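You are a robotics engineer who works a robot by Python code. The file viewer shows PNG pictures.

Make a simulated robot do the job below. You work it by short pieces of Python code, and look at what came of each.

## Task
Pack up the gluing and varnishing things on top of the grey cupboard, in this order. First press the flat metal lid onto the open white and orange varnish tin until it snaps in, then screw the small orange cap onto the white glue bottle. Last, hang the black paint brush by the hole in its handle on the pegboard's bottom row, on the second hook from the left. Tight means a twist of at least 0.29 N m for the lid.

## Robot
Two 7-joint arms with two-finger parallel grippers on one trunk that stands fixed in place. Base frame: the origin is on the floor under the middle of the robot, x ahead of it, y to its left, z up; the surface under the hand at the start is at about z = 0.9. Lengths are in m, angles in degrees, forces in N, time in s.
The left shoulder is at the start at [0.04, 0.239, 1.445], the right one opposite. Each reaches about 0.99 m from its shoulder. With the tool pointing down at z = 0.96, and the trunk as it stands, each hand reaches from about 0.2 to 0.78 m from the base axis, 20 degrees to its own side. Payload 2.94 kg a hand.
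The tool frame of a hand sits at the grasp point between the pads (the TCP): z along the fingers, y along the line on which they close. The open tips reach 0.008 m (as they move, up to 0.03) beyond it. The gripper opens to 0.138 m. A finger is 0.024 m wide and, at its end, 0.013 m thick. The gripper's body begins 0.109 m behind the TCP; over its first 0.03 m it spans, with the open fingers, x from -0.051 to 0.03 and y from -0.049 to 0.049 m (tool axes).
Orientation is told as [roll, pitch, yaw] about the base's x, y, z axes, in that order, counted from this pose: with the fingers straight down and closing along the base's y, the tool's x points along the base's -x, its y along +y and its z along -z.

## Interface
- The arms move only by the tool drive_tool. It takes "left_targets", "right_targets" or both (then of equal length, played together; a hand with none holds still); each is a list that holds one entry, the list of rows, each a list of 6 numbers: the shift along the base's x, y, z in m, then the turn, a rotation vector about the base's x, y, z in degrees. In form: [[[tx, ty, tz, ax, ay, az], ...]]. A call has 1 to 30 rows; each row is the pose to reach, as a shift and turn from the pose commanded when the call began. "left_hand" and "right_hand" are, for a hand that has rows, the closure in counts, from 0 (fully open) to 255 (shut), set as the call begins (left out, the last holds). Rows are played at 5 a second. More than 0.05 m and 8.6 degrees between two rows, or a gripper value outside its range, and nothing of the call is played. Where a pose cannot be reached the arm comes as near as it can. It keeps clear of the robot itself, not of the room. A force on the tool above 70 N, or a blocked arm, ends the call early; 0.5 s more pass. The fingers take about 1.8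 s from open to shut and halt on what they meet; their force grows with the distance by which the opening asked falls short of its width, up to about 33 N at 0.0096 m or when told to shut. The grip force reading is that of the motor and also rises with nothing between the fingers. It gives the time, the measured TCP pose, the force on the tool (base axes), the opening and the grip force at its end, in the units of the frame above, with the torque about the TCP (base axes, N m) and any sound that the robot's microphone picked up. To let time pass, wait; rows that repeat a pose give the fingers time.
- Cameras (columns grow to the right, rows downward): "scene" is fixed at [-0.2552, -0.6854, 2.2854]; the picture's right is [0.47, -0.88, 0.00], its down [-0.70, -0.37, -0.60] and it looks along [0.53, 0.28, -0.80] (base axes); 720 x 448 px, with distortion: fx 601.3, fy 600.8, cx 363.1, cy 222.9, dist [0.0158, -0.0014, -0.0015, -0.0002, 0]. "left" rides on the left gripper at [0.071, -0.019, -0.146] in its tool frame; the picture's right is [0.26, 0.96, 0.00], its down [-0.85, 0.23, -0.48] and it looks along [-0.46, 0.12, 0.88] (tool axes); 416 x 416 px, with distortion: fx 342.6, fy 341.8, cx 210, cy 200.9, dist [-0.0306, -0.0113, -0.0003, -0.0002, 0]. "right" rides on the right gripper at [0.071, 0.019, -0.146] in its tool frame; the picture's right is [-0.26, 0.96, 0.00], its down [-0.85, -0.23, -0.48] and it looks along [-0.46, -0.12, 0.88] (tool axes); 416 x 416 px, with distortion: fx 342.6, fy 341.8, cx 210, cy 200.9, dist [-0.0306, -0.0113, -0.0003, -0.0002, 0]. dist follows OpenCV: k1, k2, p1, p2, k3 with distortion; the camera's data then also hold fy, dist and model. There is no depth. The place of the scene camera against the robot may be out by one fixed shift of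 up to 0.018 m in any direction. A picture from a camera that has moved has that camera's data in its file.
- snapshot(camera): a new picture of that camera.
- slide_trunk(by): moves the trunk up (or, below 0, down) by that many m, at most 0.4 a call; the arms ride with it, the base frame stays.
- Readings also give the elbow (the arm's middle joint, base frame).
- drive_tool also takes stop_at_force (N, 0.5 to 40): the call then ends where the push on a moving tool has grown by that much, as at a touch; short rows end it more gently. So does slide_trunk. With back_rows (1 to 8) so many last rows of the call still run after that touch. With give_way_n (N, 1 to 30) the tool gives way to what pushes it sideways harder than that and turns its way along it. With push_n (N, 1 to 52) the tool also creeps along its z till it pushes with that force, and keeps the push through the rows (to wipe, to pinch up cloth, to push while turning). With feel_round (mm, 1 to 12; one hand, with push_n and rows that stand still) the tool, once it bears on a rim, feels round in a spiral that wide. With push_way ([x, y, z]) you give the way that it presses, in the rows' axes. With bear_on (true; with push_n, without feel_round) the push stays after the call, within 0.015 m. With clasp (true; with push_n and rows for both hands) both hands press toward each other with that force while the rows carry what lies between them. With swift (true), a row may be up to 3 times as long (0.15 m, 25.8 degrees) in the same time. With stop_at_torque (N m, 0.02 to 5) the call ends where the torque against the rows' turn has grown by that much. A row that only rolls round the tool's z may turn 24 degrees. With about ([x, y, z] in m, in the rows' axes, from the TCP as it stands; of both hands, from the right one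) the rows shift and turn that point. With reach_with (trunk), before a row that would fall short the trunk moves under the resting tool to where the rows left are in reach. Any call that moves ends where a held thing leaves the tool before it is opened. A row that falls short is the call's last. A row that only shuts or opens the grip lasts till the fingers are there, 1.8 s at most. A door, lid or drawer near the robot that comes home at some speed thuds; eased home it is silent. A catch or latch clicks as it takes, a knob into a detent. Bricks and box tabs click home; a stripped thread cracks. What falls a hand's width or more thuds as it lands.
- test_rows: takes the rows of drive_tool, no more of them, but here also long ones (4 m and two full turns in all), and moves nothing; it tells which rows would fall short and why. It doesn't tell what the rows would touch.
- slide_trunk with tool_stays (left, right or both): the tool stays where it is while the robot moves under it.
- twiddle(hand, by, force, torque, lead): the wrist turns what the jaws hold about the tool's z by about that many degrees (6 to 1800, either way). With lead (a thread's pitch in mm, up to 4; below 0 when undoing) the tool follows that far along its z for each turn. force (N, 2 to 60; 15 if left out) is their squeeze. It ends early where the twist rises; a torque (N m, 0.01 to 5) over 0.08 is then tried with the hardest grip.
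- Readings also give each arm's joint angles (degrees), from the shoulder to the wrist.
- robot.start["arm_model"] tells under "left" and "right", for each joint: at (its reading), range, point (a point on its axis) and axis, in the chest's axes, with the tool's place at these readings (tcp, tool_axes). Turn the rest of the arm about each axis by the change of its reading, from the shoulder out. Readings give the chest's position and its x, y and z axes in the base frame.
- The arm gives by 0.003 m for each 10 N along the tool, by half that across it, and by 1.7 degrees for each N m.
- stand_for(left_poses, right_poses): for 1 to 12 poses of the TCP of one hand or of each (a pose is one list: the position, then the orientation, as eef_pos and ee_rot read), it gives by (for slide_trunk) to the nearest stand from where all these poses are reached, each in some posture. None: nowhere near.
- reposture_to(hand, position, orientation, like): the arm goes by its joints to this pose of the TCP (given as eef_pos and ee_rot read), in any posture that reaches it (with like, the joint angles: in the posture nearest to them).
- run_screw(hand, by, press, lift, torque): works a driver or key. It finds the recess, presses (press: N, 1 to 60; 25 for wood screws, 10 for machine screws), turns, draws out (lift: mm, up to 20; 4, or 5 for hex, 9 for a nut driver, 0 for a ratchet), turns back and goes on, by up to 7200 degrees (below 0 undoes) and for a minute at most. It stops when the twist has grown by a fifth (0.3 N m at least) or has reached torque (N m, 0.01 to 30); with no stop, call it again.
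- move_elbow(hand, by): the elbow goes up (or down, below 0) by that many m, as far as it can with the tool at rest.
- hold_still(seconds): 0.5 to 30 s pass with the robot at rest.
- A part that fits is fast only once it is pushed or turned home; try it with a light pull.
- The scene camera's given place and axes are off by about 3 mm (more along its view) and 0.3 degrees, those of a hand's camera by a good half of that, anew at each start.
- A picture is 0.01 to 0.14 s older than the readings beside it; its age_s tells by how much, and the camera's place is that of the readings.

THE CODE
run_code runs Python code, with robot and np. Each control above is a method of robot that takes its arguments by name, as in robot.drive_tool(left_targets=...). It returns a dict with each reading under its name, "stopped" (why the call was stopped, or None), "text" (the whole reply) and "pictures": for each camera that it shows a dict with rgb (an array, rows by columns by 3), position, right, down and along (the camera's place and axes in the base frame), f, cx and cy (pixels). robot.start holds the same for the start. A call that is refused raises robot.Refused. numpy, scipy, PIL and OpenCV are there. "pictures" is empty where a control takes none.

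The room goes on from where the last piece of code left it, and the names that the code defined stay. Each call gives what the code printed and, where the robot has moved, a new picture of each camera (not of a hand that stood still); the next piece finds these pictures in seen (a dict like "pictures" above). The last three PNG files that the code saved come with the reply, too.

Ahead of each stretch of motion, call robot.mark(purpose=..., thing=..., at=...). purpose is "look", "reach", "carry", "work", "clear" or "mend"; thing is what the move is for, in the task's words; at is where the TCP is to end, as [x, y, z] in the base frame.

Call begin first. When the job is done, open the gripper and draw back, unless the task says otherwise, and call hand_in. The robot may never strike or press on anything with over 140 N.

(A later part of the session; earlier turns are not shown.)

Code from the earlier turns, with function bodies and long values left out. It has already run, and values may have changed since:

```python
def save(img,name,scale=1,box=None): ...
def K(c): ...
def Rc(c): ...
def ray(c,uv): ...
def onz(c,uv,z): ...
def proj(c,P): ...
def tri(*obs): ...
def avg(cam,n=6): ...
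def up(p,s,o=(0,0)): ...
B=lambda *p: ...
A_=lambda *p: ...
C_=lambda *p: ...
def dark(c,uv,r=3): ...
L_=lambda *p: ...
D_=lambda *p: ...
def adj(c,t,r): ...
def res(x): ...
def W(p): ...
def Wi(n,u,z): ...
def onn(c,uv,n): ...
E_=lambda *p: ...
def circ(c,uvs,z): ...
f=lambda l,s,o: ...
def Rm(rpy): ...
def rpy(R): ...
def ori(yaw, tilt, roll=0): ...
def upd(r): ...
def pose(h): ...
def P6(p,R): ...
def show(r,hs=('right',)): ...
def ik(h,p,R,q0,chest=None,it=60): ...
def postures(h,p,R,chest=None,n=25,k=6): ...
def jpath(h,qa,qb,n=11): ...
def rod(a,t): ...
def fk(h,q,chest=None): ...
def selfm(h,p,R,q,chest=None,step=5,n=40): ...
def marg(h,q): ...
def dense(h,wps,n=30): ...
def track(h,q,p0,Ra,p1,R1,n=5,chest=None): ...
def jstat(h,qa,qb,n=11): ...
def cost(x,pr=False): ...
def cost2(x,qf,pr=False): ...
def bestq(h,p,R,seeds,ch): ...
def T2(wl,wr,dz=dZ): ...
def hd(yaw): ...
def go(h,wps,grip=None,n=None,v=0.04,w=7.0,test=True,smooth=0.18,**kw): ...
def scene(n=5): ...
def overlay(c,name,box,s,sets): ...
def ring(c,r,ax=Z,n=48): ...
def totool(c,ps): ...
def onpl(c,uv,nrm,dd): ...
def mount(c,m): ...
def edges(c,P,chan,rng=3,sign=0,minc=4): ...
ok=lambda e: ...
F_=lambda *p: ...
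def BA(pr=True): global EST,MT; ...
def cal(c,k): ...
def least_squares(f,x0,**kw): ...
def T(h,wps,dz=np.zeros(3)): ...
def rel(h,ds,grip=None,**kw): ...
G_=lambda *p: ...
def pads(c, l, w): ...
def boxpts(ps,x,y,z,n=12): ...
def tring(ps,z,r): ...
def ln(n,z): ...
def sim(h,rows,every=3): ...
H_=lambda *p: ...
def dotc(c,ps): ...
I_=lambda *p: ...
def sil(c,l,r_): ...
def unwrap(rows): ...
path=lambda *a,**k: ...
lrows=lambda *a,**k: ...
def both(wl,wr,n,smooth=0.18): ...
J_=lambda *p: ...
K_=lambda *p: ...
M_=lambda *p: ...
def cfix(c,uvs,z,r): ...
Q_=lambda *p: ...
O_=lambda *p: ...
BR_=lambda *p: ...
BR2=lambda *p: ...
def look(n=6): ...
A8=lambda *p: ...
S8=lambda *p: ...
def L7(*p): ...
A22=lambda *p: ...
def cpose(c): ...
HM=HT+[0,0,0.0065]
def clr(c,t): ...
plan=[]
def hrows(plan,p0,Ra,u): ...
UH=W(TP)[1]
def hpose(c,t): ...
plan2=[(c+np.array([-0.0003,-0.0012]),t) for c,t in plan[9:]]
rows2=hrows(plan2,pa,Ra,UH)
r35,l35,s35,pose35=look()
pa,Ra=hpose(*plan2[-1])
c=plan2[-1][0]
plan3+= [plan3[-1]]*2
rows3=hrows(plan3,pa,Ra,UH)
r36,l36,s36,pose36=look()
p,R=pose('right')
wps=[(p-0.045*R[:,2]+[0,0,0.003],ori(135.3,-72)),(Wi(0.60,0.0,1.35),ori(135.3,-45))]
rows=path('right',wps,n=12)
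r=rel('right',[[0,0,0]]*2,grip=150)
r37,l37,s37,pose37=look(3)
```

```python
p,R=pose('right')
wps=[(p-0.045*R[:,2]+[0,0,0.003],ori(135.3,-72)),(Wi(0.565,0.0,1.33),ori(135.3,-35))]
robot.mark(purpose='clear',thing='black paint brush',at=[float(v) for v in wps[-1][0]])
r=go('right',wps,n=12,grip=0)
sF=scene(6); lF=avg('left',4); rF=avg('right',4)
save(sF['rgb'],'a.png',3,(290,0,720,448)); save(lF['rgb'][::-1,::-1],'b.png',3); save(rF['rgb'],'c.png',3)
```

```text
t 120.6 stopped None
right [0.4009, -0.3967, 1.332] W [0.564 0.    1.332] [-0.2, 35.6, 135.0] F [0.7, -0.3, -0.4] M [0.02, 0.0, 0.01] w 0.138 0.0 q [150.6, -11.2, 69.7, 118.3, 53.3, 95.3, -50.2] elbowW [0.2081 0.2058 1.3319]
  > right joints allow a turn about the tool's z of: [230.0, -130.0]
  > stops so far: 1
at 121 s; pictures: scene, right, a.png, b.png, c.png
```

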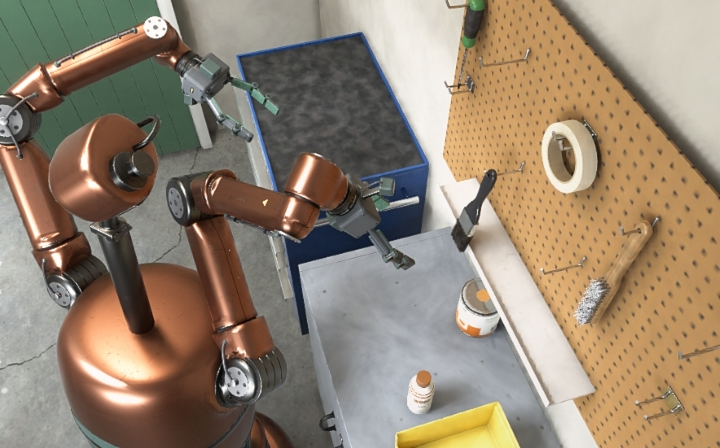

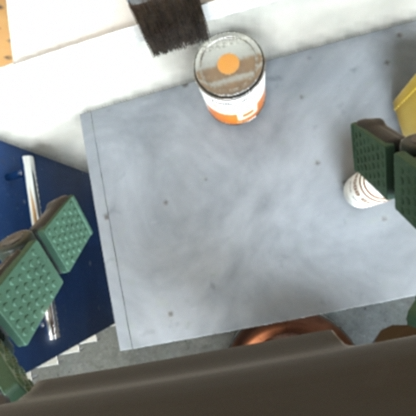

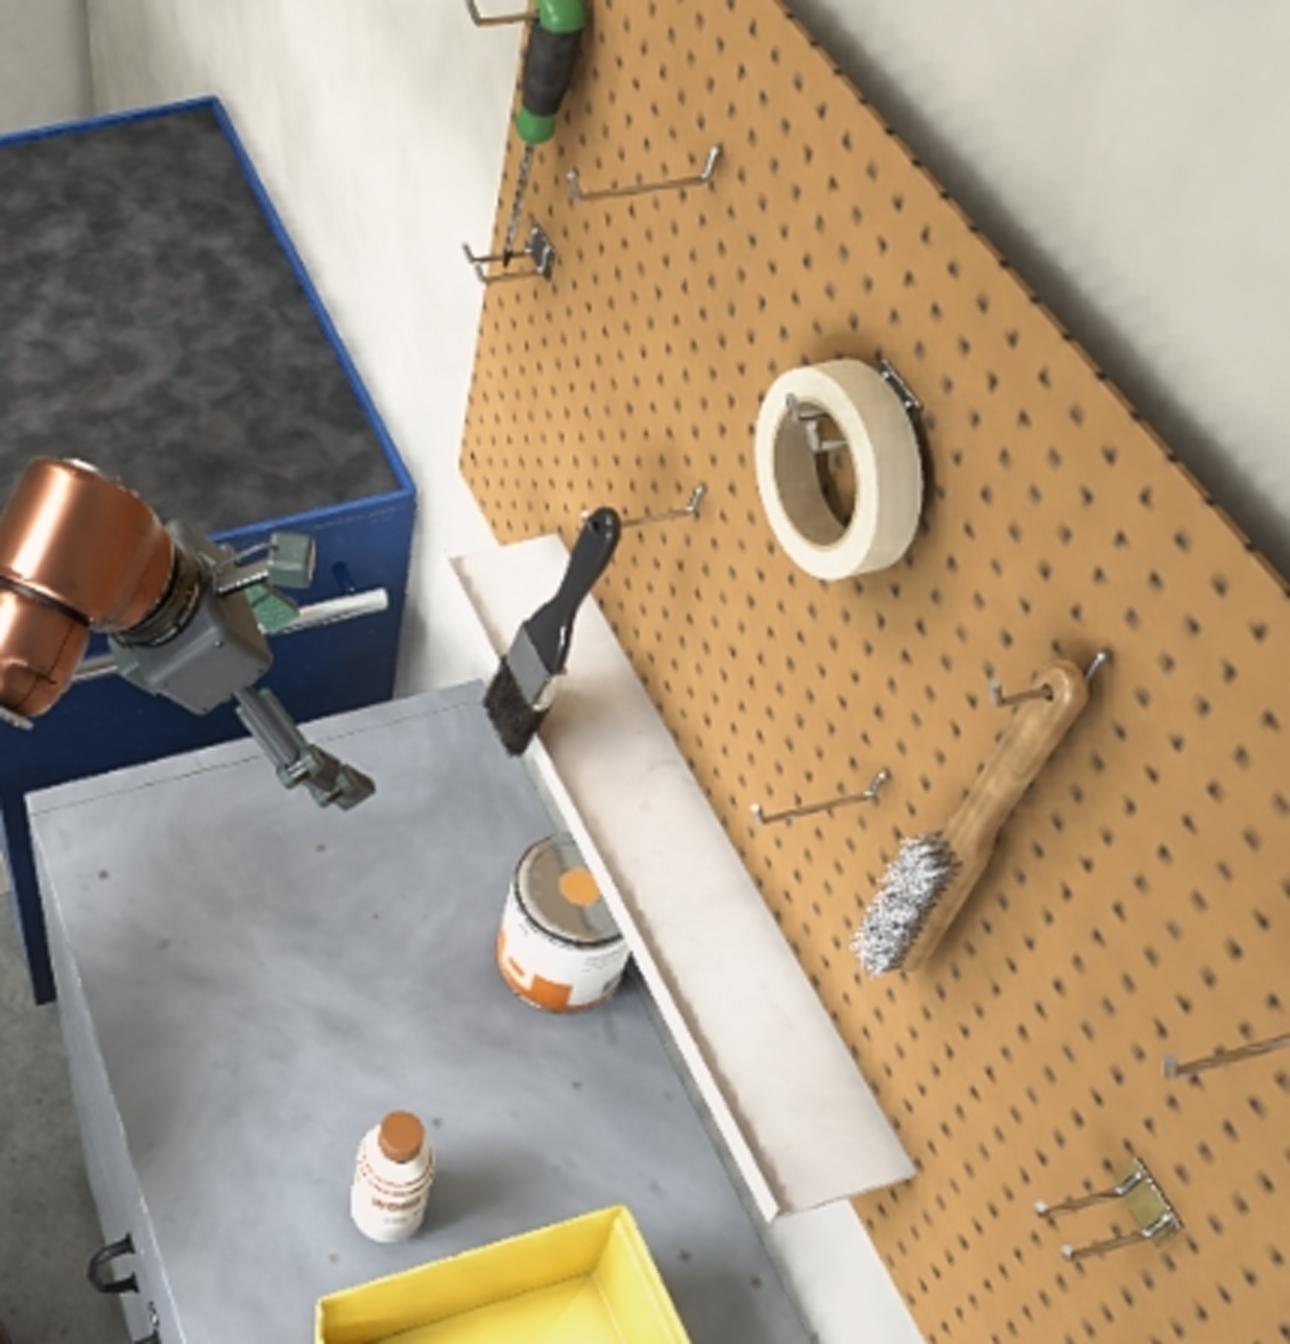

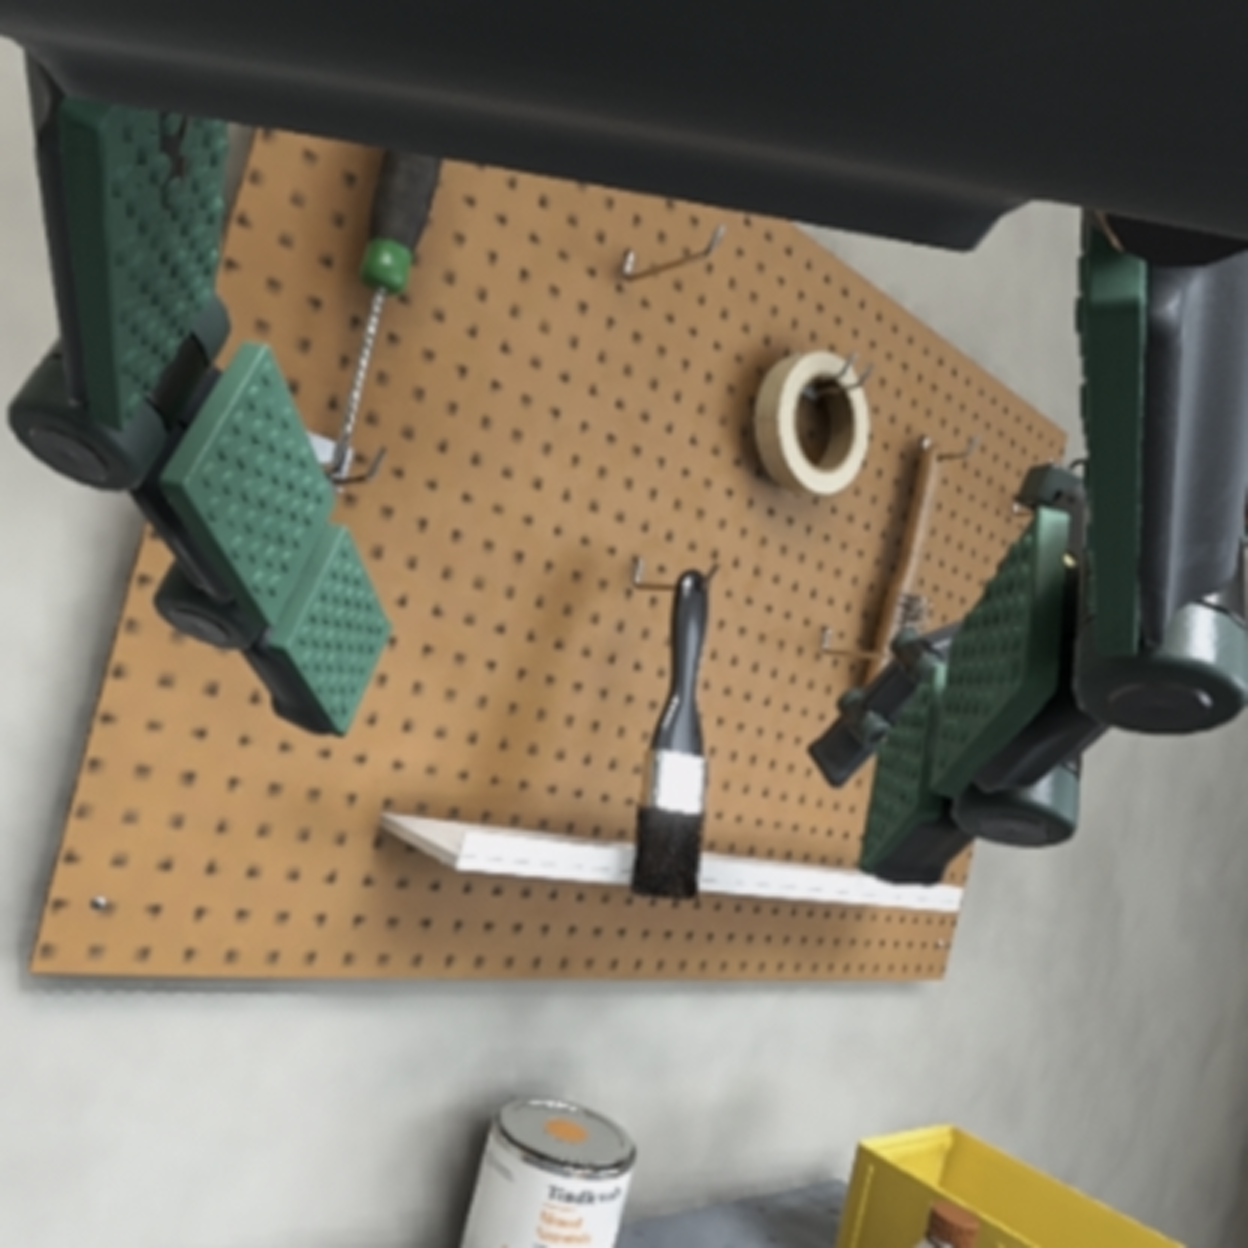

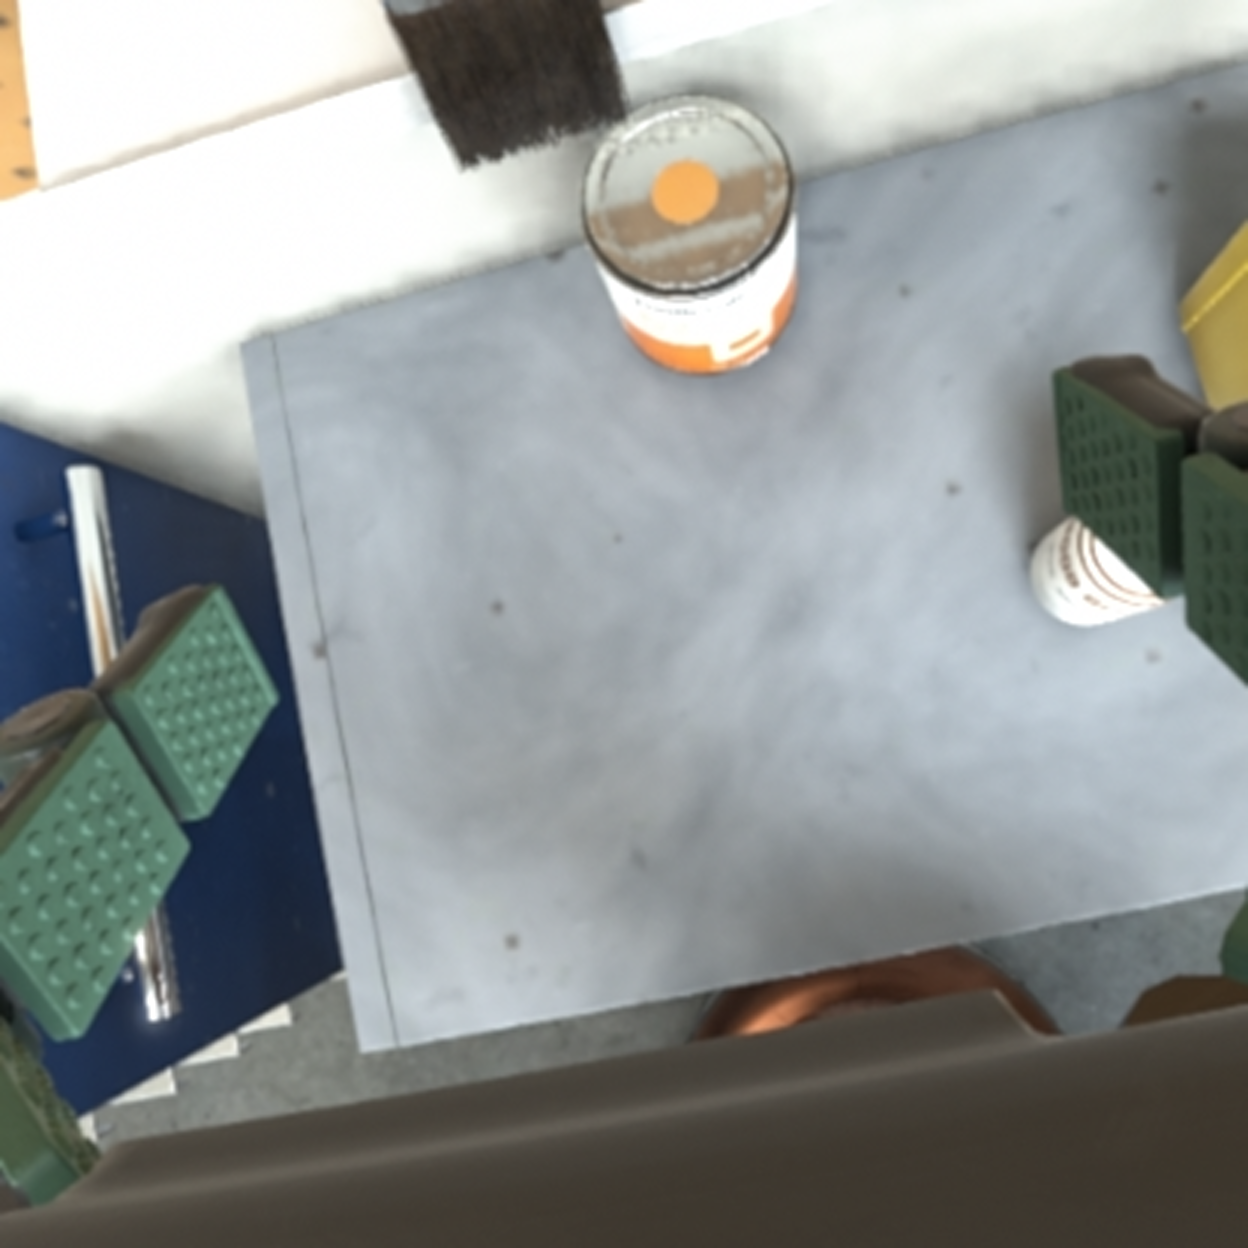

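Request:
hand_in()

```text
Handed in.
```

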